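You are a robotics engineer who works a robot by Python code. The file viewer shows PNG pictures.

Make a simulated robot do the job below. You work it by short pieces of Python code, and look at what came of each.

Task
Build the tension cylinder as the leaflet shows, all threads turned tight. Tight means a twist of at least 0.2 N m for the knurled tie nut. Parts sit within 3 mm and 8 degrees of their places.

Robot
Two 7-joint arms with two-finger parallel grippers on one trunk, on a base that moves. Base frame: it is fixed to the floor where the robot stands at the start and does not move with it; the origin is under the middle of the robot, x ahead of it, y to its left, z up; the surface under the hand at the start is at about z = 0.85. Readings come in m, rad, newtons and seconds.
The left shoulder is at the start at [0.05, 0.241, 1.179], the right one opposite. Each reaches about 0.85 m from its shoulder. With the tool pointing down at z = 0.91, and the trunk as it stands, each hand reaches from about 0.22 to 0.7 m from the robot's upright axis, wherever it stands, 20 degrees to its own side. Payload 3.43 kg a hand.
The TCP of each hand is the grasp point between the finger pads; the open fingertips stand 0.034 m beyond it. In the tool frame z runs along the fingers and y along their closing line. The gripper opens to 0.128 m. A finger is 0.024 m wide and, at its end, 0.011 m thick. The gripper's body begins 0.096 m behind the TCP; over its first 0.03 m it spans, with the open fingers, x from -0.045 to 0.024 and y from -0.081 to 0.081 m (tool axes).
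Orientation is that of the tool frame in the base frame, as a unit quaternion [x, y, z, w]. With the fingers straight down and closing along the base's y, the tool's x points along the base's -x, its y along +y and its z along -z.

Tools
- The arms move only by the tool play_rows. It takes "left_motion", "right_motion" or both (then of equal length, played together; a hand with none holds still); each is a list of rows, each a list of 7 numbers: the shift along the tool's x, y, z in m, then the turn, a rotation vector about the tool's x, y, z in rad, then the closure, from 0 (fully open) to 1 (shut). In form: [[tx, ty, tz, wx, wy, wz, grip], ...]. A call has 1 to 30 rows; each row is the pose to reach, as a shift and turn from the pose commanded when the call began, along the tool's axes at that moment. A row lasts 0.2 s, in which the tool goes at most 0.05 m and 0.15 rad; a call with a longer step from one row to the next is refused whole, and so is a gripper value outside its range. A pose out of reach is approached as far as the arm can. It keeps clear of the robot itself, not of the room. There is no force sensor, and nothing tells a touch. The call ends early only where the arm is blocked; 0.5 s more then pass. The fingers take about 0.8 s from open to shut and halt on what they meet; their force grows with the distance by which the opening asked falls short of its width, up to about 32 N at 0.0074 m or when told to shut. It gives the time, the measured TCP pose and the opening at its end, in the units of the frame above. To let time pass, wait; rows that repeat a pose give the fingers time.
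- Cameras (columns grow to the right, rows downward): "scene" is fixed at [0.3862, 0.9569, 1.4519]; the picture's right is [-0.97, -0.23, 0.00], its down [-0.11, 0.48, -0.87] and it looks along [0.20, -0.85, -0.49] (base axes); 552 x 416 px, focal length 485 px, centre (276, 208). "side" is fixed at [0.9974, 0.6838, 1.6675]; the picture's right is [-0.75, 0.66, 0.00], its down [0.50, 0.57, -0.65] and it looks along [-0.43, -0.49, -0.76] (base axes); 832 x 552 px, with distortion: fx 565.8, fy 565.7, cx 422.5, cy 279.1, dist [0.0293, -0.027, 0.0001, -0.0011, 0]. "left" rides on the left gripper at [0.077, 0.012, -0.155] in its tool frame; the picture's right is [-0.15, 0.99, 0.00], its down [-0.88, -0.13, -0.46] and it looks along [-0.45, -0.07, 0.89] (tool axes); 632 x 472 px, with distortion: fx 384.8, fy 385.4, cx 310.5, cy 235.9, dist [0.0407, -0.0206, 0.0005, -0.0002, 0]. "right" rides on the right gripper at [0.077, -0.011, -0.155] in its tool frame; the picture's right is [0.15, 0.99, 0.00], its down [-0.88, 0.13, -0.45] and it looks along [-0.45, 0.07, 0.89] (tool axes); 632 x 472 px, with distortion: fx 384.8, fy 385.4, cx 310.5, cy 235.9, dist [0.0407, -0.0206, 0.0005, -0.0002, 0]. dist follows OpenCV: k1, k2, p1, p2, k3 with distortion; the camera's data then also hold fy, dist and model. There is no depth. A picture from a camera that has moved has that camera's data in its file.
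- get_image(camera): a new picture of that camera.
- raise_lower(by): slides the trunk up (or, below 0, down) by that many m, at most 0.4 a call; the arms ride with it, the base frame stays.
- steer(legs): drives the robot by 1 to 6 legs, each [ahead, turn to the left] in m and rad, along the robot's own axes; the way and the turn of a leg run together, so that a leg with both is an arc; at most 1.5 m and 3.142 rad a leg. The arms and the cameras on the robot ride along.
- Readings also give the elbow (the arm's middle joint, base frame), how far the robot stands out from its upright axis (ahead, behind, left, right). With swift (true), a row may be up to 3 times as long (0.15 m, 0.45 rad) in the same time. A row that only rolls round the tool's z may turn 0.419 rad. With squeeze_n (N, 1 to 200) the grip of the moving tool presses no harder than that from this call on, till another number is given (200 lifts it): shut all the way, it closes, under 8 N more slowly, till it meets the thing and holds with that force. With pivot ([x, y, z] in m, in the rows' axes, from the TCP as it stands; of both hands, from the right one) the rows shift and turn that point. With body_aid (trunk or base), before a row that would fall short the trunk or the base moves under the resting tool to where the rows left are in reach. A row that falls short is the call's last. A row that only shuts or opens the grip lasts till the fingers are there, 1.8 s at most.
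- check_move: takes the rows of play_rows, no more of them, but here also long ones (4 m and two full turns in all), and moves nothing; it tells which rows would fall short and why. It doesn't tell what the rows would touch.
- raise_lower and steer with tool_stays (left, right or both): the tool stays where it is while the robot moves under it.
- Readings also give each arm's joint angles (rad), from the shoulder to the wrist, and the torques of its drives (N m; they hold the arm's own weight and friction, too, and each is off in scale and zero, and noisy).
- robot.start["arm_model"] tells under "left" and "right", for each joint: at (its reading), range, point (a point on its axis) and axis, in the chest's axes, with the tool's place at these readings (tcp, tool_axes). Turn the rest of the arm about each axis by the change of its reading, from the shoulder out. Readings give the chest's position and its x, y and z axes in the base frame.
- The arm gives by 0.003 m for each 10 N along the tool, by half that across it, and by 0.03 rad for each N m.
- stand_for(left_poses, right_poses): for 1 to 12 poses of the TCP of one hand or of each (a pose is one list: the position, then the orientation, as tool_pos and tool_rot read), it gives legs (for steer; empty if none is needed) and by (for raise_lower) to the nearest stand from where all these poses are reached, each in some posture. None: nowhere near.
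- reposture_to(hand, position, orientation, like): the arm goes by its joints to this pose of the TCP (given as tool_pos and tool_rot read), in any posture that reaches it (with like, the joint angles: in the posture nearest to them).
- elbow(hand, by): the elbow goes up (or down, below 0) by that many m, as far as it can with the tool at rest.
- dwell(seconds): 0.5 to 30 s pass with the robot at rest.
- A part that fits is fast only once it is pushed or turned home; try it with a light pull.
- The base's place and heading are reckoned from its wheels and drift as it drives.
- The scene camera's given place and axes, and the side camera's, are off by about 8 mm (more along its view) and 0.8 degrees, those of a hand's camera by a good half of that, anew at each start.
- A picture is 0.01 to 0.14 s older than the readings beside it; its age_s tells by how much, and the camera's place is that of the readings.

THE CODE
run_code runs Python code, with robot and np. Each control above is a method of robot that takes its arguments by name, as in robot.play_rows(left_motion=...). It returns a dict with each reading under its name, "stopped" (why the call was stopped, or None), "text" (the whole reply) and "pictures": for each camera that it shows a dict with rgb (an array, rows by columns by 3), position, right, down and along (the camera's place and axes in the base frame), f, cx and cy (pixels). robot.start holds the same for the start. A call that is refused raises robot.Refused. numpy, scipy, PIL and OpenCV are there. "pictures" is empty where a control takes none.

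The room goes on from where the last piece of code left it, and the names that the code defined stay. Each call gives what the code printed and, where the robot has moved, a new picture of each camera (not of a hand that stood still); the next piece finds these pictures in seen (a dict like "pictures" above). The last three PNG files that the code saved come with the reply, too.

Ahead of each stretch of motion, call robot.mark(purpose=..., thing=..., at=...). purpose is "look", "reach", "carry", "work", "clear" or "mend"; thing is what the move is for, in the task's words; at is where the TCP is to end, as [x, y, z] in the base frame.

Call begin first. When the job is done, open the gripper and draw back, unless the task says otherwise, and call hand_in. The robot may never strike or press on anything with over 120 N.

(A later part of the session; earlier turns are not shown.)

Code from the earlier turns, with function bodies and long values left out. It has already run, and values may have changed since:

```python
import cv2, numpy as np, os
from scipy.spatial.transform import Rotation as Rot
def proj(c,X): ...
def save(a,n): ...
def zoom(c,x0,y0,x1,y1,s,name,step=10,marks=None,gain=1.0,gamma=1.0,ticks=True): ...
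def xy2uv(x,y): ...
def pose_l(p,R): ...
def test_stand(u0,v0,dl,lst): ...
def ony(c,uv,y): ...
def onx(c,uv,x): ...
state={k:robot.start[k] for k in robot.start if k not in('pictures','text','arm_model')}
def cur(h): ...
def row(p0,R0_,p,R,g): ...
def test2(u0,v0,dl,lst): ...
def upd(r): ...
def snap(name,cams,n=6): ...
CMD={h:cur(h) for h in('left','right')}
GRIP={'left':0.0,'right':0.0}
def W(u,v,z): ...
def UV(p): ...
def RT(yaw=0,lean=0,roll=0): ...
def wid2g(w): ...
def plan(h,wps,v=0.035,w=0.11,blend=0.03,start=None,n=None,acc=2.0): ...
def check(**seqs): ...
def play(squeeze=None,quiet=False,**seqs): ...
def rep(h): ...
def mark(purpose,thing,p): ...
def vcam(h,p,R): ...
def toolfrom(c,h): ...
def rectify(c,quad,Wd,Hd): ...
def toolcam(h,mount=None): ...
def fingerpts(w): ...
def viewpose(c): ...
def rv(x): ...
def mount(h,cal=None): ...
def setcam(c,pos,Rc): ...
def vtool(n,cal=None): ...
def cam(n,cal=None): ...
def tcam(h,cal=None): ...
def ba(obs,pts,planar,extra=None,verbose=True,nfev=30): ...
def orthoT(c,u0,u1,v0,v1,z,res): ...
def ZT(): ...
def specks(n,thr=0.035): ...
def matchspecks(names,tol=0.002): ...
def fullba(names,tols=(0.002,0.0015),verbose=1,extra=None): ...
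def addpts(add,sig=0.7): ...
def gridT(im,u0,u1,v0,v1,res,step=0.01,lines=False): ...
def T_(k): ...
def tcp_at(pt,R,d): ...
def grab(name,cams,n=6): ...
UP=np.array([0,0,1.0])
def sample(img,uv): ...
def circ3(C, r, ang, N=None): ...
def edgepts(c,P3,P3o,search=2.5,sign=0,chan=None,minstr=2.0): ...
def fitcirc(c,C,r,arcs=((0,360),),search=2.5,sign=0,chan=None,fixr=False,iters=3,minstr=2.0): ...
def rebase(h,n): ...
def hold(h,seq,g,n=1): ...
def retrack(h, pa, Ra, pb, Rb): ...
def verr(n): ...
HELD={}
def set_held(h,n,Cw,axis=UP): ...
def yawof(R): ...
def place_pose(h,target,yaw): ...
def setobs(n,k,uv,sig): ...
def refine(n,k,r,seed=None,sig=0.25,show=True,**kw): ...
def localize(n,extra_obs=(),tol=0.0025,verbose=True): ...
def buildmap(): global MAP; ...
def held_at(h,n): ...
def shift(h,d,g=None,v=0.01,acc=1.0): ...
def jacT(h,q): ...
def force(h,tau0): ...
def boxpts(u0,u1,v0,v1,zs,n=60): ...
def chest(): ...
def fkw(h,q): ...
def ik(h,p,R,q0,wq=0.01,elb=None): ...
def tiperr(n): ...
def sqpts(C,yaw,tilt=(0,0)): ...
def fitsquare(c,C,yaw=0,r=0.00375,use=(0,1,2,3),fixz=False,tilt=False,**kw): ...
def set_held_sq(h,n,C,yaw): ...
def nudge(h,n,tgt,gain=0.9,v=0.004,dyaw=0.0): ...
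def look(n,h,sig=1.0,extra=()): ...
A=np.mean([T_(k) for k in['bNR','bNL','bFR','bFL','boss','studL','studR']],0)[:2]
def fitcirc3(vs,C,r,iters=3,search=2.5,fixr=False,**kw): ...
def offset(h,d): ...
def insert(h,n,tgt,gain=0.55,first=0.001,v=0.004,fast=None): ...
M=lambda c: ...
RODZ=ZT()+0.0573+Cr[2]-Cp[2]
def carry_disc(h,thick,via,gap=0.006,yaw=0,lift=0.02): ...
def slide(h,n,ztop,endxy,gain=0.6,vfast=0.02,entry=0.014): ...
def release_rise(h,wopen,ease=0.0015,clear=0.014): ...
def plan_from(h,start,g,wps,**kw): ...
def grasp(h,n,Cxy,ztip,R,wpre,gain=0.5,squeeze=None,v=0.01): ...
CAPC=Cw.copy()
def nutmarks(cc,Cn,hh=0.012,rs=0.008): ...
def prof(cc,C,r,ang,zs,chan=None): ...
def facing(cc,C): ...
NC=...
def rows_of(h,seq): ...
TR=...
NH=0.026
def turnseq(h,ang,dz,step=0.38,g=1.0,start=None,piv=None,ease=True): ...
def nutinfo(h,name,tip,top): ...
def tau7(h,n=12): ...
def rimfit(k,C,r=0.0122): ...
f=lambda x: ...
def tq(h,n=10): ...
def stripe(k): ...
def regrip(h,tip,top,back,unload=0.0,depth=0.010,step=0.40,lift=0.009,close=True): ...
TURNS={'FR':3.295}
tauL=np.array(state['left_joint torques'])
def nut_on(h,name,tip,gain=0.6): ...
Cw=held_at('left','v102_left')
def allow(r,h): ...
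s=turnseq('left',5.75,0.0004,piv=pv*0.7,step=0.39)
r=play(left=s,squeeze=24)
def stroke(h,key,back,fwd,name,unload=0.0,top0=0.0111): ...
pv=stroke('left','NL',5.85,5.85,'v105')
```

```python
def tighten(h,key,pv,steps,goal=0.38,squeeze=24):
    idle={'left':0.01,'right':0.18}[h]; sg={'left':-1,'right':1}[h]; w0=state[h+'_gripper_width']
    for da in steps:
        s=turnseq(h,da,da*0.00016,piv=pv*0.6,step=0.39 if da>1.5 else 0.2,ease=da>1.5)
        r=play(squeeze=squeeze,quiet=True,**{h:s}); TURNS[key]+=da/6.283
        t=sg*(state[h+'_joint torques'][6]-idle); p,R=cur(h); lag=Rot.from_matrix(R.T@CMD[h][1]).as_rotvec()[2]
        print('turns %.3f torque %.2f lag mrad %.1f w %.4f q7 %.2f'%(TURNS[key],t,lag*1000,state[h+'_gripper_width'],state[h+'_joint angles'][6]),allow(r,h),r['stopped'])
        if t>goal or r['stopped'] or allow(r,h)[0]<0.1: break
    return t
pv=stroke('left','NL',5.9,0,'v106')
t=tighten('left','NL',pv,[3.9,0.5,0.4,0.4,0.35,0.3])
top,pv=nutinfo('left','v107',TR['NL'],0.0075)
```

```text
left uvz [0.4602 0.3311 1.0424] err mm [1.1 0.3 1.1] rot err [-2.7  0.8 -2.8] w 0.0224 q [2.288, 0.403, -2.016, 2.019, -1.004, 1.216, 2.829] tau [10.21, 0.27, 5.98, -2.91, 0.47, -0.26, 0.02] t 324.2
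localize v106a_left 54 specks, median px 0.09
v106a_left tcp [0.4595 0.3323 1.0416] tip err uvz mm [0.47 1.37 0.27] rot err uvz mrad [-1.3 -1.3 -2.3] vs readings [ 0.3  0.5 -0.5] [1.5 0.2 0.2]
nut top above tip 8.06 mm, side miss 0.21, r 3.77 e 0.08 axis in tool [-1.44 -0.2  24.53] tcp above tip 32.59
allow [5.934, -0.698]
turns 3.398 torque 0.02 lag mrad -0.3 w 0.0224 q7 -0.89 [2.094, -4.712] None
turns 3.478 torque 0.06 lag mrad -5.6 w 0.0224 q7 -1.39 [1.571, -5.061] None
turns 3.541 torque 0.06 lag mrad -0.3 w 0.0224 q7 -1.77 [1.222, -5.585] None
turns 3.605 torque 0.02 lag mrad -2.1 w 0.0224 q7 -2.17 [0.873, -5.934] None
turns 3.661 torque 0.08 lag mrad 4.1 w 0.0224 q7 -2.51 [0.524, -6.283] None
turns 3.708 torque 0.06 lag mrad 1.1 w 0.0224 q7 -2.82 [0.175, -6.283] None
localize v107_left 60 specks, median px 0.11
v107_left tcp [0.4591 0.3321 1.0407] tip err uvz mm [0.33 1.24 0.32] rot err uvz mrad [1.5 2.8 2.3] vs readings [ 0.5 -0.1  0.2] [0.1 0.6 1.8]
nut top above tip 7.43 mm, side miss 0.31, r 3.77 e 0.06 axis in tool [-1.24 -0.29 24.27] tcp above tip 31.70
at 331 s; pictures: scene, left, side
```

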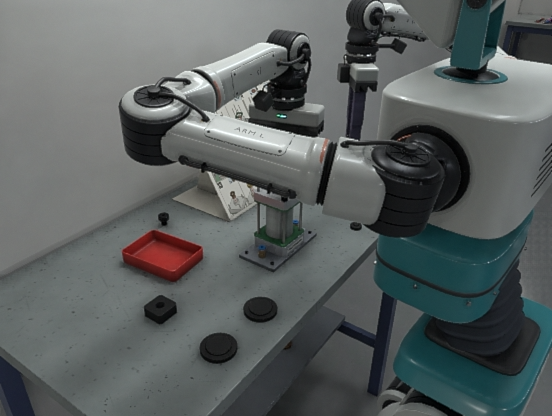

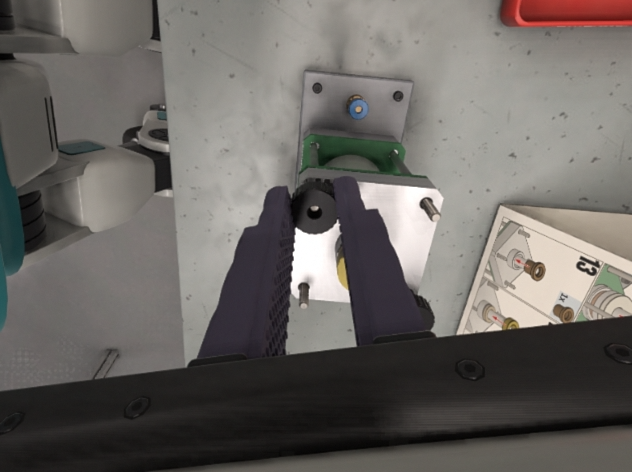

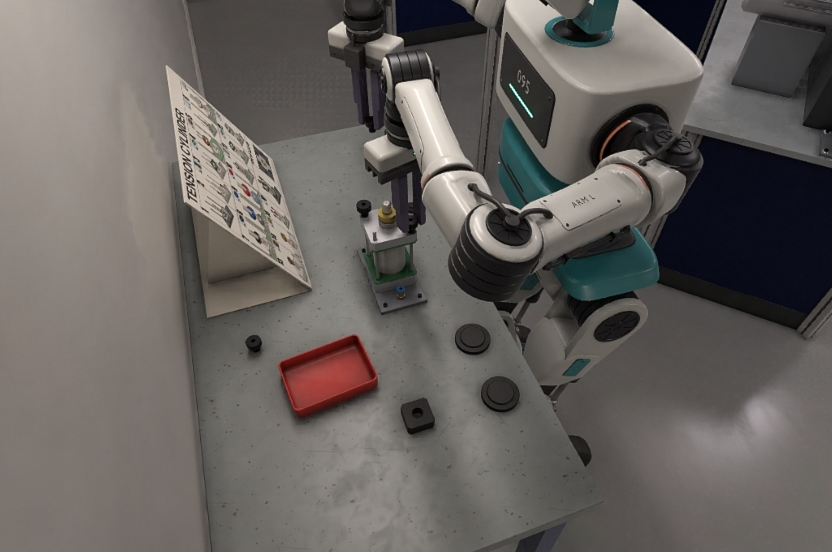

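```python
pv=stroke('left','NL',np.radians(315),0,'v108')
t=tighten('left','NL',pv,[0.9,0.9,0.9,0.9,0.9,0.9],goal=0.33)
top,pv=nutinfo('left','v109',TR['NL'],0.007)
grab('v109',['side','scene'])
cpts=np.array([CAPC+W(sx*x_,sy*y_,0) for sx in(1,-1) for sy in (1,-1) for x_,y_ in [(0.041,0.035),(0.035,0.041),(0.032,0.032)]])
ims=[zoom(cam(k),200,115,470,330,3,None,gain=1.0,marks=proj(cam(k),cpts),step=20) for k in ['v103_left','v109_left']]; save(np.hstack(ims),'c.png')
```

```text
left uvz [0.4601 0.3307 1.0403] err mm [ 1.  -0.2 -0.1] rot err [0.  0.  0.7] w 0.0224 q [2.278, 0.401, -2.009, 2.018, -1.012, 1.222, 2.489] tau [9.95, 0.04, 5.51, -3.89, 0.06, 0.13, -0.04] t 336.0
localize v108a_left 60 specks, median px 0.13
v108a_left tcp [0.4595 0.3312 1.04  ] tip err uvz mm [ 0.46  0.33 -0.35] rot err uvz mrad [ 0.2 -0.3  3. ] vs readings [ 0.2 -0.4 -0.3] [0.7 0.6 0.7]
nut top above tip 6.88 mm, side miss 0.22, r 3.80 e 0.09 axis in tool [-0.51 -0.23 24.15] tcp above tip 31.04
allow [5.585, -1.047]
turns 3.852 torque 0.06 lag mrad 0.3 w 0.0224 q7 1.65 [4.712, -1.92] None
turns 3.995 torque 0.16 lag mrad 2.8 w 0.0224 q7 0.80 [3.84, -2.967] None
turns 4.138 torque 0.13 lag mrad -1.6 w 0.0224 q7 -0.07 [2.967, -3.84] None
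turns 4.281 torque 0.20 lag mrad 7.6 w 0.0224 q7 -0.94 [2.094, -4.712] None
turns 4.425 torque 0.14 lag mrad 7.6 w 0.0227 q7 -1.83 [1.222, -5.585] None
turns 4.568 torque 0.30 lag mrad 12.4 w 0.0234 q7 -2.71 [0.175, -6.283] None
localize v109_left 63 specks, median px 0.11
v109_left tcp [0.4586 0.3323 1.0406] tip err uvz mm [-0.12  1.41  1.11] rot err uvz mrad [ 4.5 -2.7 11.8] vs readings [ 0.6  0.2 -0.5] [1.1 1.  0.3]
nut top above tip 6.67 mm, side miss 0.19, r 3.78 e 0.08 axis in tool [-1.56 -0.18 24.96] tcp above tip 31.64
at 344 s; pictures: scene, left, side, c.png
```

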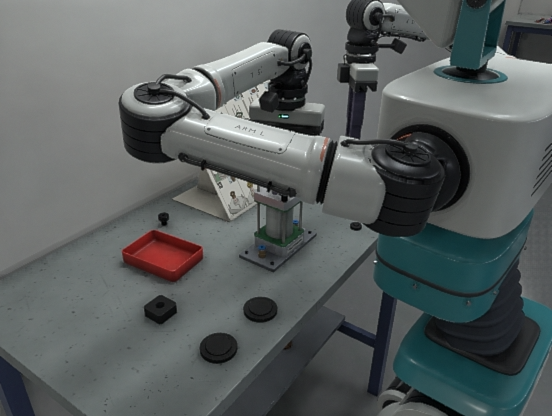

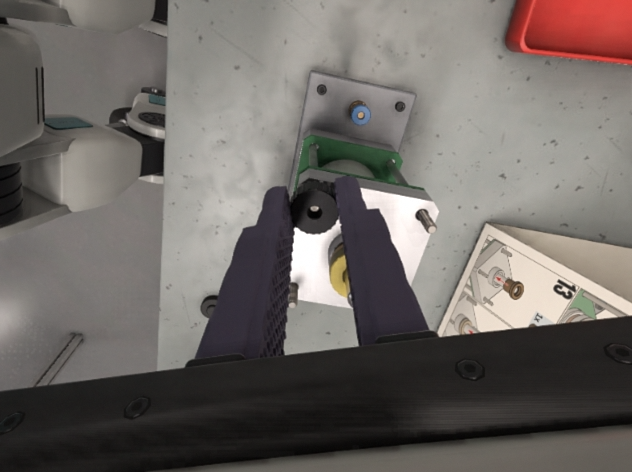

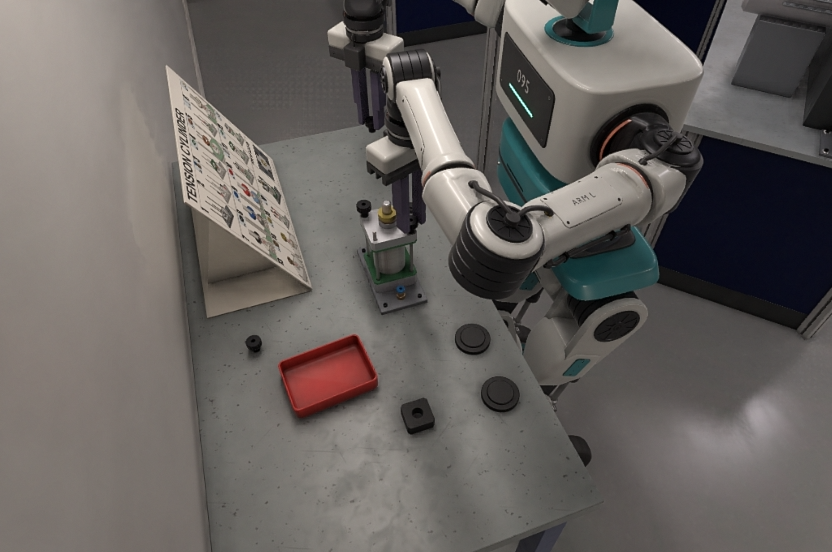

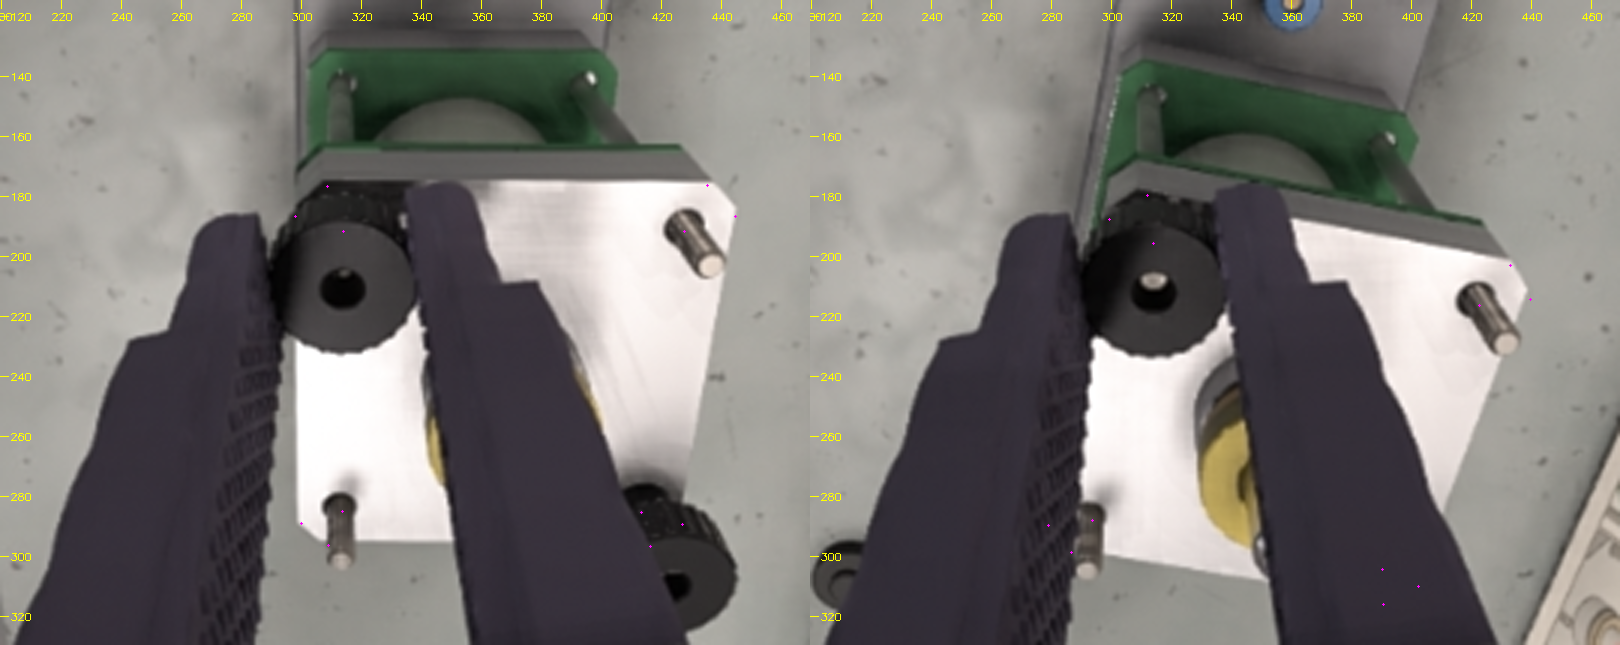

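```python
def play(squeeze=None,quiet=False,swift=False,**seqs):
    n=max(len(s) for s in seqs.values())
    seqs={h:list(s)+[s[-1]]*(n-len(s)) for h,s in seqs.items()}
    for i in range(0,n,30):
        kw={h+'_motion':rows_of(h,s[i:i+30]) for h,s in seqs.items()}
        if squeeze is not None: kw['squeeze_n']=squeeze
        if swift: kw['swift']=True
        r=upd(robot.play_rows(**kw))
        for h,s in seqs.items():
            e=s[i:i+30][-1]; CMD[h]=(np.array(e[0]),e[1]); GRIP[h]=e[2]
        if r['stopped']:
            print(r['text'])
            for h in seqs: CMD[h]=cur(h)
            break
    if not quiet:
        for h in seqs: rep(h)
    return r
p0,R0_=CMD['left']; y0=yawof(R0_); print(y0); g1=wid2g(0.0295); g2=wid2g(0.042)
rowsL=[(p0,R0_,g1)]
RC=RT(270); pgC=tcp_at(np.r_[NC[:2],ZT()+0.016],RC,0.034)
y1=y0+(270-y0)%360+(360 if (270-y0)%360<100 else 0); print(y1)
Y=lambda f:RT(y0+(y1-y0)*f)
sL1=plan_from('left',(p0,R0_),g1,[(p0+UP*0.014,R0_,g1,0.014),(p0+UP*0.03+W(0,0.012,0),Y(0.04),g1,0.02),(W(0.50,0.43,1.07),Y(0.33),g2,0.03),(W(0.58,0.485,1.05),Y(0.66),g2,0.03),(W(0.66,0.48,1.01),Y(1.0),g2,0.03)],w=0.33)
sL2=plan_from('left',(sL1[-1][0],sL1[-1][1]),g2,[(pgC+W(-0.006,0.012,0.04),RC,g2,0.03),(pgC+UP*0.018,RC,g2,0.015),(pgC,RC,g2,0.008)])
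tgt=TR['NR']+UP*(NH+0.004); pp,Rp=place_pose('right',tgt,70); p1,R1=CMD['right']
sR=plan('right',[(pp+UP*0.016+W(0,-0.06,0),RT(62),1.0,0.03),(pp+UP*0.014,Rp,1.0,0.02),(pp,Rp,1.0,0.007)])
for i,x in enumerate(sL1+sL2): print(i,UV(x[0]).round(3),round(yawof(x[1])))
print(len(sL1),len(sL2),len(sR)); print(check(left=sL1+sL2)); print(check(right=sR))
```

```text
-70.1181396426002
270.0
0 [0.459 0.331 1.043] -70
1 [0.459 0.334 1.053] -67
2 [0.461 0.343 1.065] -57
3 [0.466 0.358 1.069] -40
4 [0.473 0.374 1.07 ] -22
5 [0.481 0.39  1.07 ] -4
6 [0.489 0.406 1.07 ] 15
7 [0.497 0.421 1.07 ] 33
8 [0.507 0.434 1.068] 51
9 [0.52  0.443 1.065] 70
10 [0.533 0.452 1.062] 88
11 [0.546 0.461 1.059] 106
12 [0.559 0.47  1.055] -236
13 [0.572 0.479 1.052] -217
14 [0.585 0.484 1.047] -199
15 [0.597 0.484 1.041] -181
16 [0.61  0.483 1.035] -162
17 [0.622 0.482 1.029] -144
18 [0.635 0.482 1.022] -126
19 [0.648 0.481 1.016] -108
20 [0.657 0.48  1.012] -95
21 [0.66 0.48 1.01] -90
22 [0.665 0.475 1.006] -90
23 [0.679 0.463 0.996] -90
24 [0.698 0.445 0.982] -90
25 [0.717 0.427 0.967] -90
26 [0.736 0.41  0.953] -90
27 [0.75  0.395 0.939] -90
28 [0.758 0.386 0.927] -90
29 [0.76  0.382 0.916] -90
30 [0.76  0.381 0.907] -90
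31 [0.76  0.381 0.902] -90
32 [0.76  0.381 0.9  ] -90
22 11 12
every row is in reach
right hand would fall short: row 9, 10, 11, 12 (row 9: the arm would meet the other arm; short by 0.003 m and 0.0 rad; the last pose is in reach with the trunk moved by -0.15 m; with body_aid the robot looks for a place from which the rows are in reach)
at 344 s; pictures: scene, side
```

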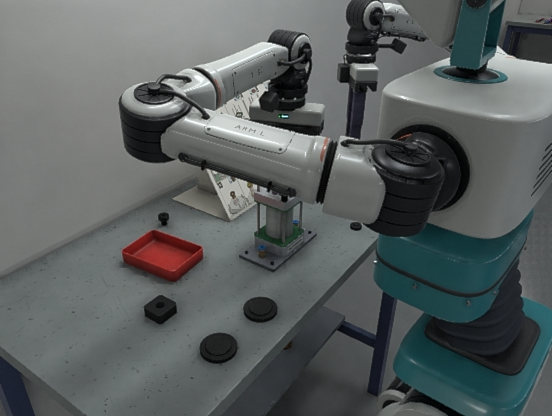

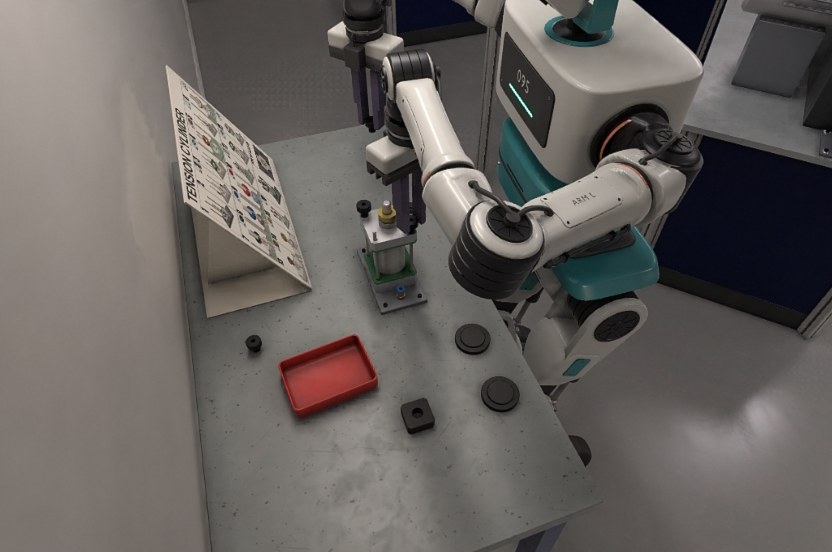

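```python
sL=plan_from('left',(p0,R0_),g1,[(p0+UP*0.014,R0_,g1,0.014),(p0+UP*0.03+W(0,0.012,0),Y(0.04),g1,0.02),(W(0.50,0.43,1.07),Y(0.33),g2,0.03),(W(0.58,0.485,1.05),Y(0.66),g2,0.03),(W(0.67,0.475,1.00),Y(1.0),g2,0.03),(pgC+W(-0.006,0.012,0.04),RC,g2,0.03),(pgC+UP*0.018,RC,g2,0.015),(pgC,RC,g2,0.008)],w=0.37)
sR2=[(p1,R1,1.0)]*12+sR; sR2+=[sR2[-1]]*(len(sL)-len(sR2))
print(len(sL),len(sR2)); print(check(left=sL,right=sR2))
for i in range(len(sL)): print(i,UV(sL[i][0]).round(3),round(yawof(sL[i][1])),UV(sR2[i][0]).round(3))
```

```text
28 28
every row is in reach
0 [0.459 0.331 1.043] -70 [0.45 0.07 1.07]
1 [0.459 0.334 1.054] -67 [0.45 0.07 1.07]
2 [0.461 0.344 1.065] -55 [0.45 0.07 1.07]
3 [0.467 0.361 1.07 ] -36 [0.45 0.07 1.07]
4 [0.476 0.38  1.07 ] -15 [0.45 0.07 1.07]
5 [0.485 0.398 1.07 ] 6 [0.45 0.07 1.07]
6 [0.494 0.417 1.07 ] 27 [0.45 0.07 1.07]
7 [0.505 0.432 1.068] 48 [0.45 0.07 1.07]
8 [0.519 0.443 1.065] 69 [0.45 0.07 1.07]
9 [0.534 0.454 1.061] 90 [0.45 0.07 1.07]
10 [0.549 0.464 1.058] 111 [0.45 0.07 1.07]
11 [0.564 0.474 1.054] -228 [0.45 0.07 1.07]
12 [0.58  0.482 1.049] -207 [0.45  0.077 1.07 ]
13 [0.596 0.483 1.041] -186 [0.452 0.098 1.072]
14 [0.612 0.481 1.032] -165 [0.454 0.127 1.074]
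15 [0.628 0.48  1.023] -144 [0.456 0.155 1.075]
16 [0.645 0.478 1.014] -123 [0.458 0.184 1.077]
17 [0.661 0.475 1.005] -103 [0.459 0.209 1.078]
18 [0.679 0.465 0.993] -92 [0.459 0.23  1.078]
19 [0.697 0.448 0.98 ] -90 [0.459 0.249 1.077]
20 [0.716 0.43  0.967] -90 [0.459 0.262 1.075]
21 [0.735 0.411 0.953] -90 [0.459 0.267 1.069]
22 [0.75  0.396 0.94 ] -90 [0.459 0.267 1.065]
23 [0.758 0.386 0.927] -90 [0.459 0.267 1.063]
24 [0.76  0.382 0.916] -90 [0.459 0.267 1.063]
25 [0.76  0.381 0.907] -90 [0.459 0.267 1.063]
26 [0.76  0.381 0.902] -90 [0.459 0.267 1.063]
27 [0.76  0.381 0.9  ] -90 [0.459 0.267 1.063]
at 344 s; pictures: scene, side
```

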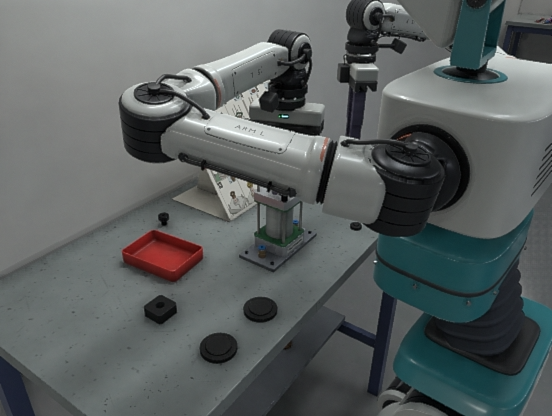

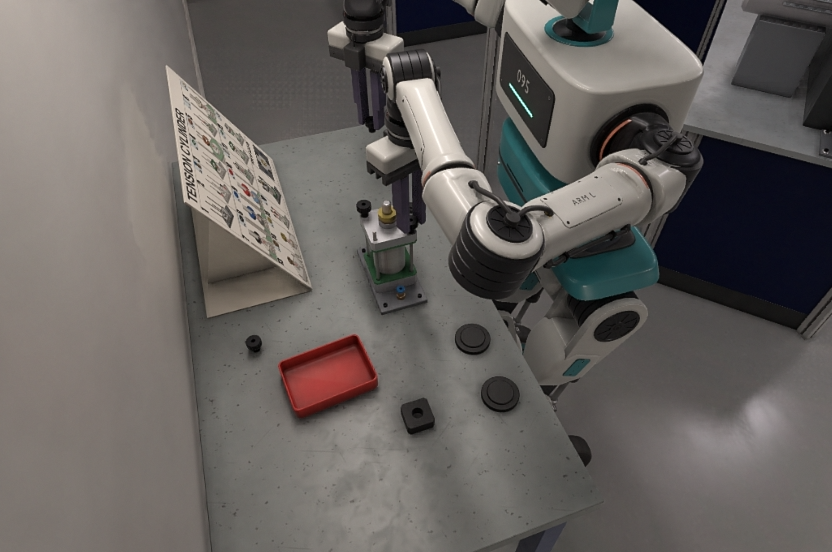

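```python
mark('clear','knurled tie nut',p0); play(left=rowsL,quiet=True)
mark('reach','knurled tie nut',pgC); r=play(left=sL,right=sR2,swift=True)
tauR=np.array(state['right_joint torques'])
cr=look('v110','right'); c=look('v110','left'); Cw=held_at('right','v110_right'); print('held-tip',UV(Cw-TR['NR'])*1000)
o=fitcirc(cr,Cw,0.0037,sign=1,minstr=1.0,search=3); print(UV(o[0]-TR['NR'])*1000,o[1:3])
o=fitcirc(c,NC,0.0036,sign=1,minstr=1.0,search=4); print(UV(o[0]),o[1:3]); NC2=o[0]
p,R=vtool('v110_left'); print('nutC in tool',(R.T@(NC2-p)*1000).round(2)); print(allow(r,'right'))
```

```text
left uvz [0.7596 0.3821 0.8993] err mm [-0.5  1.2 -0.2] rot err [1.7 1.1 0.9] w 0.0427 q [1.55, 0.0, -1.934, 0.351, -1.234, 1.429, 1.984] tau [18.07, -0.13, 2.5, -2.4, -0.1, 0.02, 0.03] t 351.7
right uvz [0.4586 0.2663 1.0609] err mm [-0.5 -0.3 -1.9] rot err [ 5.2 -5.9 -5.1] w 0.0237 q [1.84, 0.237, -1.485, 1.81, -1.285, 1.649, -2.845] tau [11.75, 0.65, 5.85, -1.82, -0.03, -0.16, 0.16] t 351.7
localize v110_right 81 specks, median px 0.11
v110_right tcp [0.4586 0.2661 1.0617] tip err uvz mm [-0.32 -0.29 -1.12] rot err uvz mrad [ 4.6 -3.  -5.1] vs readings [-0.6  0.2 -0.2] [-0.9  1.1 -0.2]
localize v110_left 34 specks, median px 0.13
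v110_left tcp [0.7599 0.3816 0.8994] tip err uvz mm [-0.3   0.71 -0.1 ] rot err uvz mrad [0.5 1.9 1.9] vs readings [ 0.9 -0.   0. ] [ 0.4  0.2 -0.4]
held-tip [-0.33199855 -0.31918973 28.87935798]
[-0.33845222 -0.40957863 28.87935798] (np.float64(0.0038467944688073733), 0.1387138780308299)
[0.76045975 0.38084321 0.87538883] (np.float64(0.0036519650751423013), 0.08107554378178543)
nutC in tool [-0.8   0.64 24.06]
[6.283, -0.175]
at 352 s; pictures: scene, right, left, side
```

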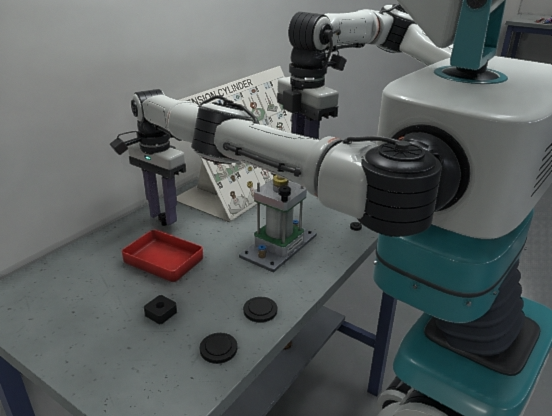

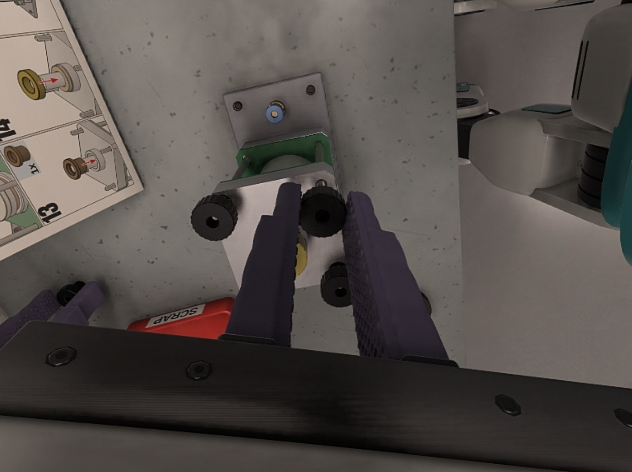

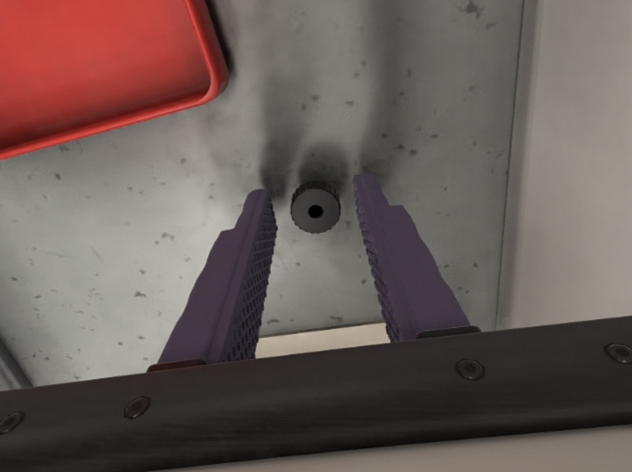

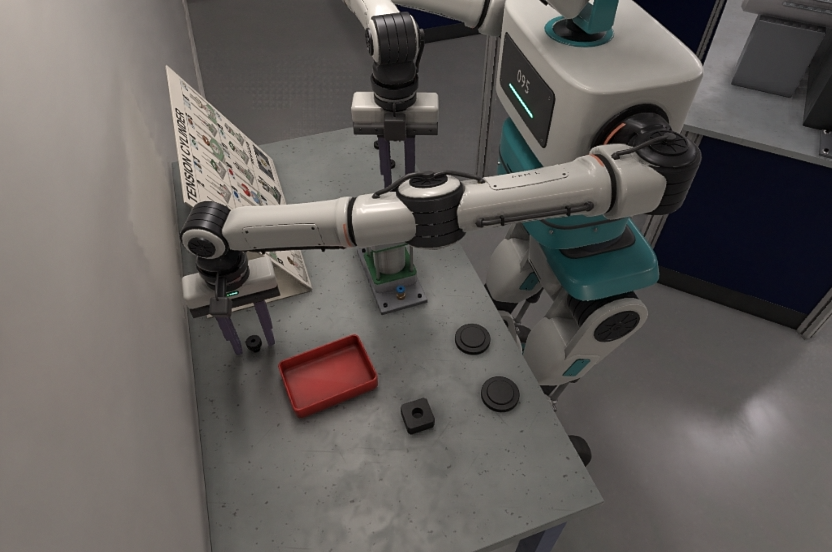

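```python
sR=nut_on('right','v110_right',TR['NR'],gain=0.4)
p1,R1=CMD['left']; pn=p1+R1@np.array([-0.0004,0.0002,0])
sL=[(pn,R1,GRIP['left'])]+[(pn,R1,1.0)]*(len(sR)-1)
mark('carry','knurled tie nut',sR[-1][0]); r=play(left=sL,right=sR,squeeze=24)
top,pv=nutinfo('right','v111',TR['NR'],0.011); Cw=held_at('right','v111_right'); print('held-tip',UV(Cw-TR['NR'])*1000,force('right',tauR),allow(r,'right'))
c=look('v111','left'); o=fitcirc(c,NC,0.0036,sign=1,minstr=1.0,search=3); print(UV(o[0]),o[1:3]); set_held('left','v111_left',o[0]); print(HELD['left']['pt']*1000)
pwL=W(0.56,0.56,1.07)
sL=plan('left',[(pn+UP*0.012+W(-0.002,0.001,0),R1,1.0,0.008),(pn+W(-0.02,0.02,0.05),R1,1.0,0.025),(W(0.66,0.49,1.01),RT(268),1.0,0.04),(pwL,RT(262),1.0,0.035)])
sR=turnseq('right',6.1,0.0008,piv=pv*0.7,step=0.39)
print(len(sL),len(sR),check(left=sL+[sL[-1]]*(len(sR)-len(sL)),right=sR))
```

```text
left uvz [0.7611 0.3813 0.8999] err mm [0.7 0.7 0.4] rot err [-1.1  1.7 -0.8] w 0.0242 q [1.546, -0.009, -1.934, 0.326, -1.234, 1.433, 1.972] tau [17.93, -0.49, 2.2, -2.5, -0.06, 0.11, 0.03] t 353.5
right uvz [0.4587 0.2671 1.0438] err mm [-0.5  0.4  0.7] rot err [ 7.  -5.1 -5.1] w 0.0239 q [1.808, 0.241, -1.508, 1.829, -1.318, 1.621, -2.84] tau [10.99, 1.19, 5.61, -2.28, -0.36, 0.39, 0.14] t 353.5
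localize v111_right 85 specks, median px 0.11
v111_right tcp [0.4589 0.2662 1.0442] tip err uvz mm [-0.19 -0.3   1.09] rot err uvz mrad [ 6.6 -3.2 -4.5] vs readings [-0.1 -0.5  0.1] [ 0.1 -1.5  0.7]
nut top above tip 10.85 mm, side miss 0.04, r 3.90 e 0.16 axis in tool [-0.56  0.11 24.36] tcp above tip 35.20
held-tip [-0.07395722 -0.20952995 11.41287972] [ 1.3 -1.  -1.5] [6.283, -0.175]
localize v111_left 33 specks, median px 0.16
v111_left tcp [0.7607 0.3818 0.8995] tip err uvz mm [ 0.32  1.29 -0.1 ] rot err uvz mrad [0.1 1.1 0.3] vs readings [ 0.6 -0.1 -0.8] [ 0.9  0.3 -0.2]
[0.76060698 0.3808114  0.87538883] (np.float64(0.003672023766116202), 0.07139260765867705)
[-1.00377927 -0.02572971 24.06306975]
13 17 every row is in reach
at 353 s; pictures: scene, right, left, side
```

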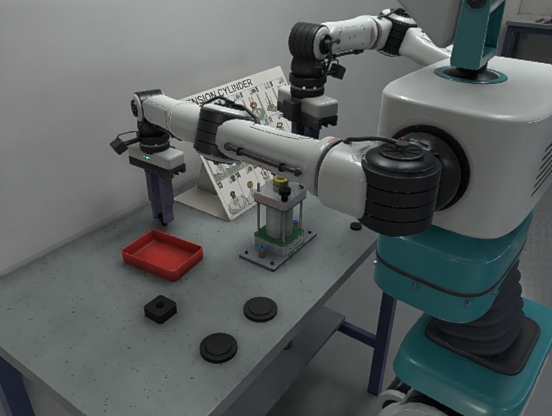

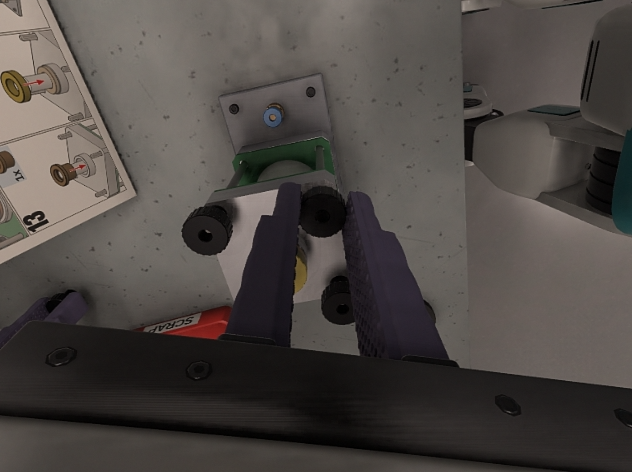

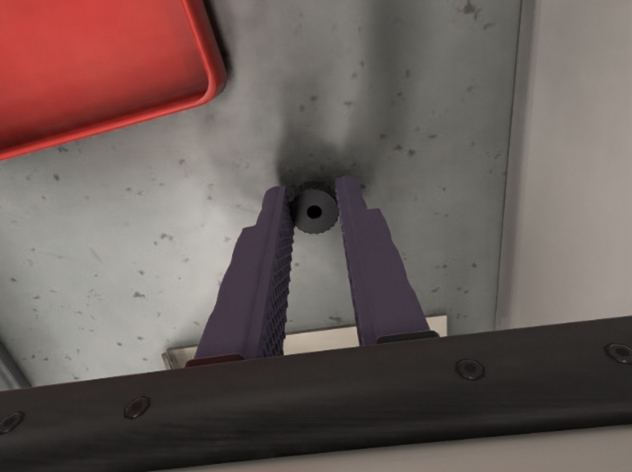

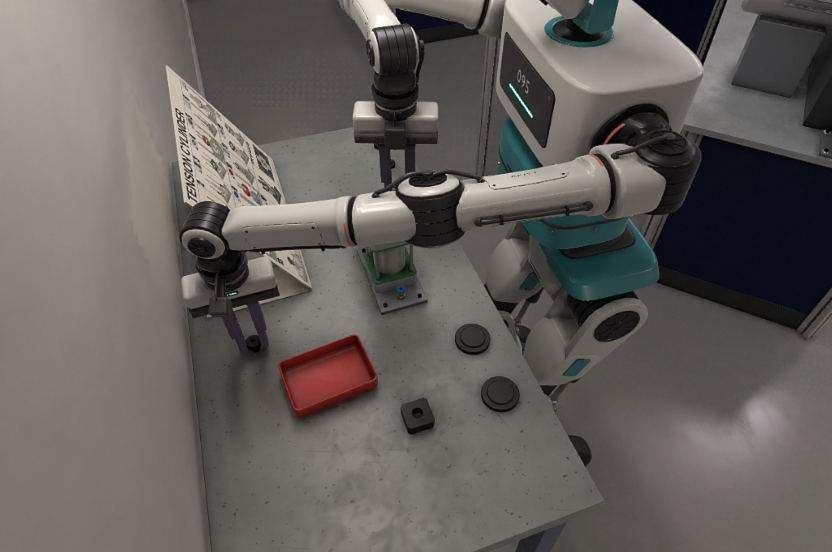

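```python
p0,R0_=CMD['right']; pn2=p0-UP*0.0008
sR=[(pn2,R0_,1.0)]+turnseq('right',6.1,0.001,piv=pv*0.7,step=0.39,start=(pn2,R0_))
mark('work','knurled tie nut',sR[-1][0]); r=play(left=sL,right=sR,squeeze=24); TURNS['NR']=6.1/6.283
top,pv=nutinfo('right','v112',TR['NR'],0.010); print(allow(r,'right'),UV(state['right_elbow']),UV(state['left_elbow']))
```

```text
left uvz [0.5593 0.5605 1.0712] err mm [-0.7  0.5  1.2] rot err [ 5.5 -1.4  1.2] w 0.0242 q [2.183, 1.012, -1.963, 1.812, -1.237, 1.634, 2.262] tau [10.72, -3.67, 6.92, -2.41, -0.02, 0.03, -0.01] t 357.4
right uvz [0.4594 0.2655 1.0424] err mm [ 0.1 -1.2  1.1] rot err [-0.8 -2.4 -4.8] w 0.0237 q [2.557, -0.024, -2.274, 1.829, -0.527, 0.96, 2.765] tau [8.24, 2.85, 1.69, -3.43, 0.25, -0.05, 0.22] t 357.4
localize v112_right 90 specks, median px 0.09
v112_right tcp [0.459  0.2664 1.043 ] tip err uvz mm [-0.15 -0.29  1.64] rot err uvz mrad [ 0.5 -2.6 -2.9] vs readings [-0.7  0.9  0.5] [ 0.7 -0.1  2.5]
nut top above tip 9.87 mm, side miss 0.06, r 3.94 e 0.12 axis in tool [-0.52  0.12 24.08] tcp above tip 33.95
[0.698, -6.283] [0.31387675 0.0566307  1.4387    ] [0.3434342  0.76613148 1.2823    ]
at 357 s; pictures: scene, right, left, side
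```

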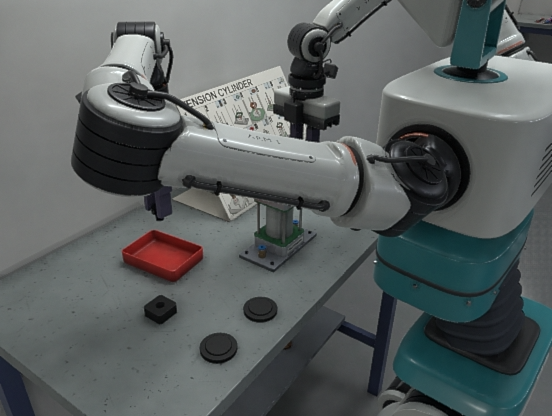

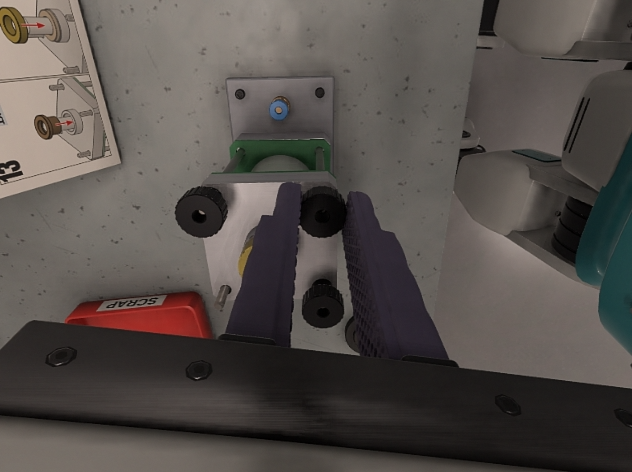

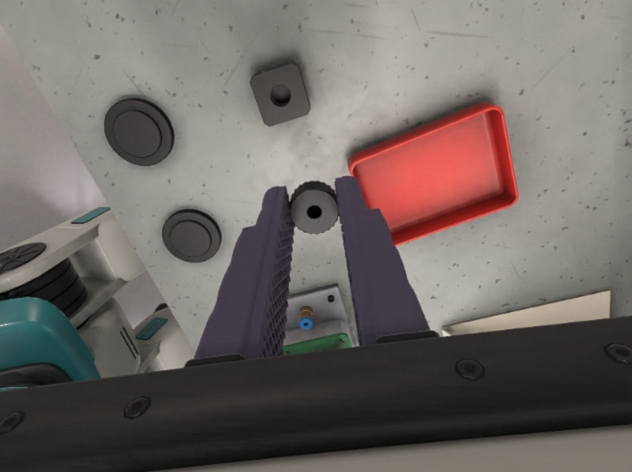

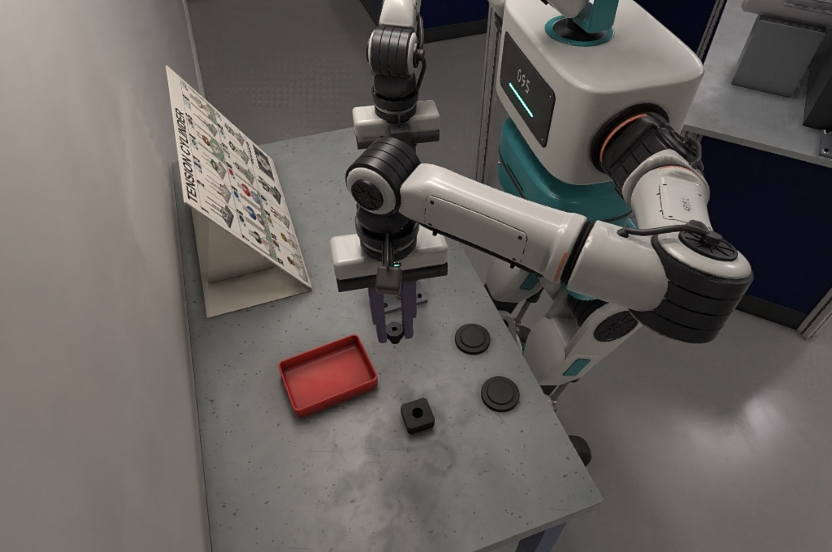

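```python
pv=stroke('right','NR',6.1,6.2,'v113',unload=0.0014)
pv=stroke('right','NR',6.2,6.2,'v114')
pv=stroke('right','NR',6.2,6.25,'v115')
```

```text
right uvz [0.4595 0.2652 1.0428] err mm [ 0.4 -1.6 -0.3] rot err [ 1.   2.6 -1.4] w 0.0235 q [1.782, 0.236, -1.491, 1.826, -1.337, 1.642, -2.838] tau [12.2, 1.02, 6.54, -1.94, -0.1, -0.15, 0.21] t 362.6
localize v113a_right 87 specks, median px 0.1
v113a_right tcp [0.459  0.2662 1.0433] tip err uvz mm [-0.17 -0.67  0.17] rot err uvz mrad [-0.9  2.7 -1.7] vs readings [-1.   0.5  0.5] [-0.2 -0.3 -0.6]
nut top above tip 9.93 mm, side miss 0.10, r 3.89 e 0.15 axis in tool [-0.68  0.09 24.37] tcp above tip 34.30
allow [6.283, -0.175]
right uvz [0.4595 0.266  1.0414] err mm [ 0.4 -0.9 -0.7] rot err [-1.8 -0.9 -2.3] w 0.0225 q [2.531, 0.0, -2.248, 1.829, -0.569, 0.979, 2.894] tau [9.54, 3.56, 3.8, -5.4, 0.48, -0.37, 0.21] t 366.4
localize v113b_right 91 specks, median px 0.1
v113b_right tcp [0.4588 0.2657 1.0422] tip err uvz mm [-0.32 -1.2   0.09] rot err uvz mrad [ 0.3 -0.6 -0.7] vs readings [-0.8 -0.8  0.1] [0.1 0.8 1.5]
nut top above tip 9.19 mm, side miss 0.12, r 3.96 e 0.21 axis in tool [-1.24  0.04 24.04] tcp above tip 33.23
turns 1.958 allow [0.524, -6.283]
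right uvz [0.4578 0.2659 1.0414] err mm [-1.3 -1.  -0.7] rot err [-3.6 -1.6 -0.6] w 0.0223 q [1.766, 0.23, -1.468, 1.826, -1.349, 1.669, -2.833] tau [11.56, -0.39, 6.36, -1.57, 0.28, -0.55, 0.25] t 371.7
localize v114a_right 85 specks, median px 0.1
v114a_right tcp [0.4587 0.2662 1.0419] tip err uvz mm [-0.29 -0.77 -0.2 ] rot err uvz mrad [-4.  -1.7  1.3] vs readings [-0.1  0.2 -0.1] [-0.8  0.8  1. ]
nut top above tip 8.86 mm, side miss 0.10, r 3.95 e 0.20 axis in tool [-8.000e-01 -2.000e-02  2.408e+01] tcp above tip 32.94
allow [6.283, -0.175]
right uvz [0.4589 0.266  1.0409] err mm [-0.2 -0.9 -0.3] rot err [ 1.8  0.9 -0.5] w 0.0223 q [2.463, 0.044, -2.187, 1.829, -0.674, 1.021, 2.969] tau [9.83, 4.02, 3.36, -5.41, -0.11, -0.01, 0.19] t 375.7
localize v114b_right 91 specks, median px 0.11
v114b_right tcp [0.459  0.2662 1.041 ] tip err uvz mm [-0.2  -0.69 -0.13] rot err uvz mrad [ 0.5  1.6 -0.6] vs readings [-0.7  0.1  0.7] [0.4 0.2 0.6]
nut top above tip 7.99 mm, side miss 0.07, r 4.00 e 0.13 axis in tool [-0.72  0.04 24.03] tcp above tip 32.02
turns 2.944 allow [0.524, -6.283]
right uvz [0.459  0.2663 1.0405] err mm [-0.1 -0.5 -0.7] rot err [ 1.   2.6 -3.3] w 0.0227 q [1.733, 0.23, -1.447, 1.826, -1.374, 1.686, -2.827] tau [11.34, 0.24, 5.98, -1.61, -0.05, -0.19, 0.17] t 380.9
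localize v115a_right 91 specks, median px 0.1
v115a_right tcp [0.459  0.2663 1.0405] tip err uvz mm [-0.17 -0.58 -0.67] rot err uvz mrad [-1.8  2.1 -3.1] vs readings [-0.5  0.4  0.1] [-0.9  0.   0.1]
nut top above tip 7.61 mm, side miss 0.08, r 4.04 e 0.22 axis in tool [-0.59  0.05 23.88] tcp above tip 31.49
allow [6.283, -0.175]
right uvz [0.4593 0.2659 1.0395] err mm [ 0.3 -0.9 -0.7] rot err [ 2.7 -1.  -1.5] w 0.0224 q [2.463, 0.045, -2.187, 1.831, -0.674, 1.018, 3.021] tau [10.77, 3.38, 3.39, -5.54, -0.19, -0.11, 0.2] t 385.0
localize v115b_right 92 specks, median px 0.1
v115b_right tcp [0.4589 0.2661 1.0397] tip err uvz mm [-0.19 -0.76 -0.45] rot err uvz mrad [ 1.6  0.5 -1.4] vs readings [-1.3  0.4  0.5] [ 0.1 -0.2  1. ]
nut top above tip 6.96 mm, side miss 0.03, r 4.06 e 0.14 axis in tool [-0.79  0.08 23.74] tcp above tip 30.70
turns 3.939 allow [0.524, -6.283]
at 385 s; pictures: scene, right, side
```

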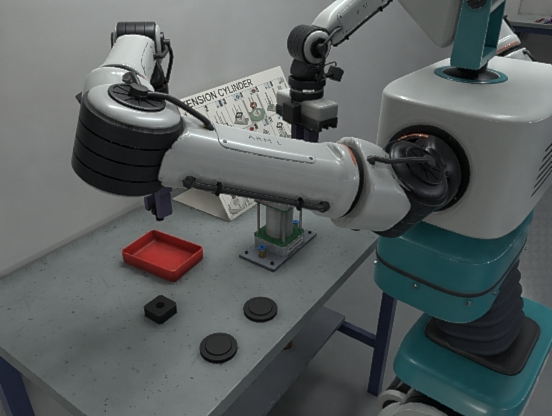

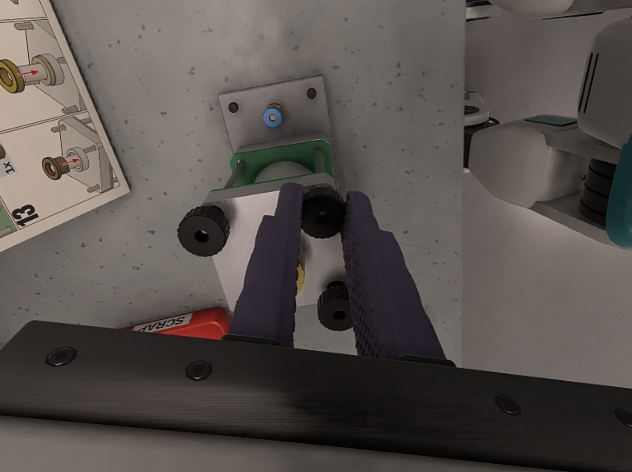

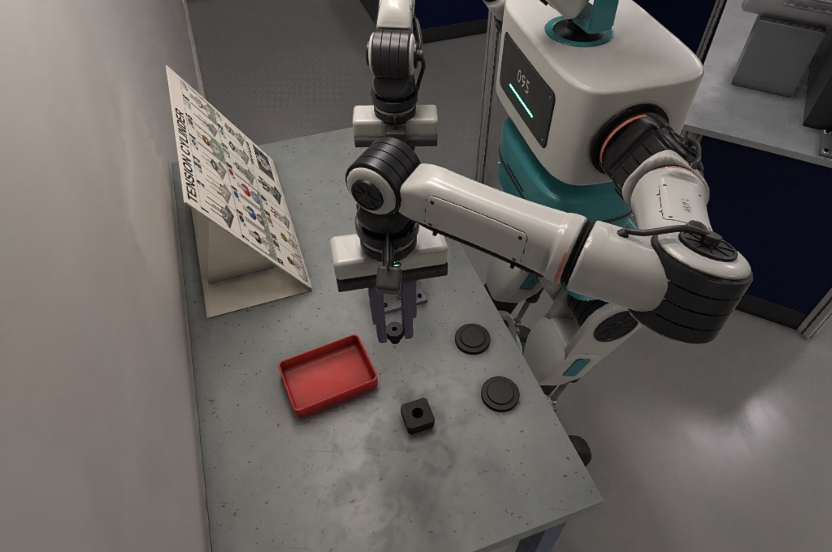

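```python
def hop(h,key_to,top,back,depth=0.0105,w=0.38):
    """let go, lift over the piston rod's level, unwind on the way, come down round the other nut"""
    p0,R0_=CMD[h]; g1=wid2g(0.0295); y0=yawof(R0_); b=np.degrees(back); Y=lambda f:RT(y0+b*f)
    pe=TR[key_to]+UP*(top-depth+0.034); zc=RODZ+0.044; out=(p0+pe)/2-W(*A,0); out[2]=0; out/=np.linalg.norm(out)
    f0=min(0.3,0.7/max(abs(back),1e-3))
    s=plan_from(h,(p0,R0_),g1,[(p0+UP*0.012,R0_,g1,0.012),(np.r_[p0[:2],zc-0.012]+out*0.004,Y(f0),g1,0.02),(np.r_[((p0+pe)/2)[:2],zc]+out*0.008,Y(0.5),g1,0.025),(np.r_[pe[:2],zc-0.012]+out*0.003,Y(1-f0),g1,0.025),(pe+UP*0.014,Y(1),g1,0.012),(pe,Y(1),g1,0.007)],w=w,acc=1.5)
    return [(p0,R0_,g1)],s+[(pe,Y(1),g1)],pe
rows,s,pe=hop('right','FR',0.0077,np.radians(346))
for x in s: print(UV(x[0]).round(3),round(yawof(x[1])),end='; ')
print(len(s),check(right=s))
```

```text
[0.459 0.267 1.044] 72; [0.459 0.266 1.054] 79; [0.459 0.264 1.064] 97; [0.461 0.263 1.071] -242; [0.466 0.262 1.073] -220; [0.471 0.261 1.075] -199; [0.476 0.261 1.077] -178; [0.481 0.26  1.079] -157; [0.486 0.259 1.081] -136; [0.491 0.259 1.082] -115; [0.496 0.26  1.081] -94; [0.501 0.26  1.079] -72; [0.506 0.261 1.077] -51; [0.512 0.262 1.075] -30; [0.517 0.263 1.073] -9; [0.521 0.264 1.071] 12; [0.523 0.265 1.064] 33; [0.523 0.266 1.056] 52; [0.523 0.267 1.049] 58; [0.523 0.267 1.042] 58; [0.523 0.267 1.04 ] 58; [0.523 0.267 1.04 ] 58; 22 every row is in reach
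at 385 s; pictures: scene, side
```

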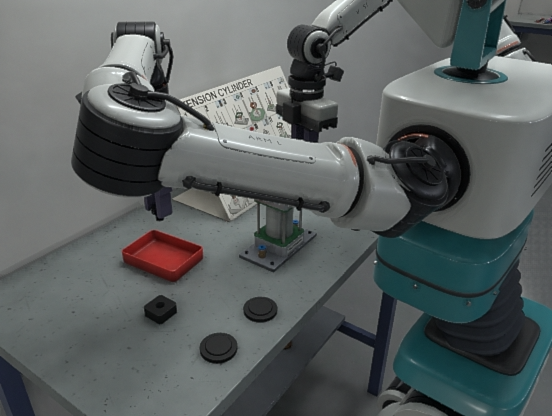

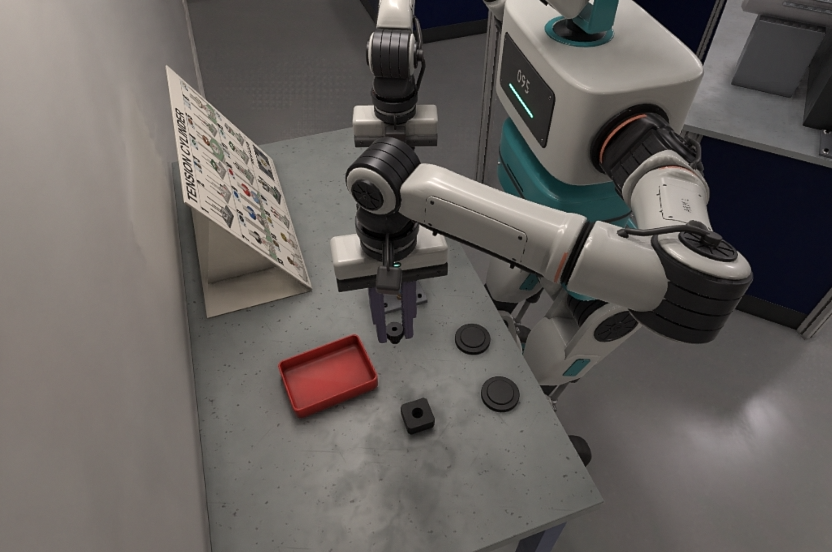

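```python
def dohop(h,rows,s,pe,key,name,top):
    s=[(p,R,g if i<2 else wid2g(0.031)) for i,(p,R,g) in enumerate(s)]
    mark('reach','knurled tie nut',pe); play(quiet=True,**{h:rows}); r=play(swift=True,**{h:s}); assert not r['stopped']
    p,R=cur(h); assert abs(p[2]-pe[2])<0.003
    r=play(squeeze=200,**{h:hold(h,[],1.0)})
    return nutinfo(h,name,TR[key],top)[1]
pv=dohop('right',rows,s,pe,'FR','v116',0.0077)
mark('work','knurled tie nut',pe)
t=tighten('right','FR',pv,[2.4,0.9,0.9,0.6,0.6,0.6],goal=0.30,squeeze=200)
top,pv=nutinfo('right','v117',TR['FR'],0.007)
```

```text
right uvz [0.5223 0.267  1.0402] err mm [-0.8  0.1 -0. ] rot err [ 0.6  4.4 -2.4] w 0.0306 q [1.745, 0.19, -1.489, 1.58, -1.396, 1.684, -2.827] tau [12.24, 1.06, 5.85, -1.11, -0.09, -0.22, 0.22] t 390.3
right uvz [0.5222 0.267  1.0402] err mm [-0.9  0.2 -0. ] rot err [ 0.6  4.4 -2.4] w 0.0235 q [1.745, 0.19, -1.489, 1.58, -1.396, 1.684, -2.827] tau [12.46, 0.73, 5.97, -1.19, -0.15, -0.08, 0.17] t 391.0
localize v116_right 82 specks, median px 0.09
v116_right tcp [0.5228 0.2661 1.0401] tip err uvz mm [-0.35 -0.79 -0.06] rot err uvz mrad [-1.4  2.5 -1.4] vs readings [-0.7 -0.1 -0.4] [ 0.2 -1.1 -0.3]
nut top above tip 7.90 mm, side miss 0.01, r 3.93 e 0.16 axis in tool [-0.84  0.13 23.24] tcp above tip 31.14
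turns 3.677 torque 0.12 lag mrad -0.4 w 0.0219 q7 -0.45 [4.014, -2.443] None
turns 3.820 torque 0.19 lag mrad -0.3 w 0.0219 q7 0.43 [3.142, -3.491] None
turns 3.963 torque 0.22 lag mrad 6.6 w 0.0219 q7 1.28 [2.269, -4.363] None
turns 4.059 torque 0.22 lag mrad 6.4 w 0.0219 q7 1.86 [1.745, -4.887] None
turns 4.154 torque 0.23 lag mrad 5.3 w 0.0242 q7 2.43 [1.047, -5.585] None
turns 4.250 torque 0.35 lag mrad 7.0 w 0.0238 q7 2.97 [0.524, -6.109] None
localize v117_right 93 specks, median px 0.08
v117_right tcp [0.5231 0.2664 1.0397] tip err uvz mm [-0.13 -0.45  0.46] rot err uvz mrad [-1.4  2.   7.5] vs readings [-0.9 -0.4 -0. ] [-0.2  0.8  1.1]
nut top above tip 6.91 mm, side miss 0.01, r 3.94 e 0.17 axis in tool [-0.45  0.14 23.79] tcp above tip 30.70
at 398 s; pictures: scene, right, side
```

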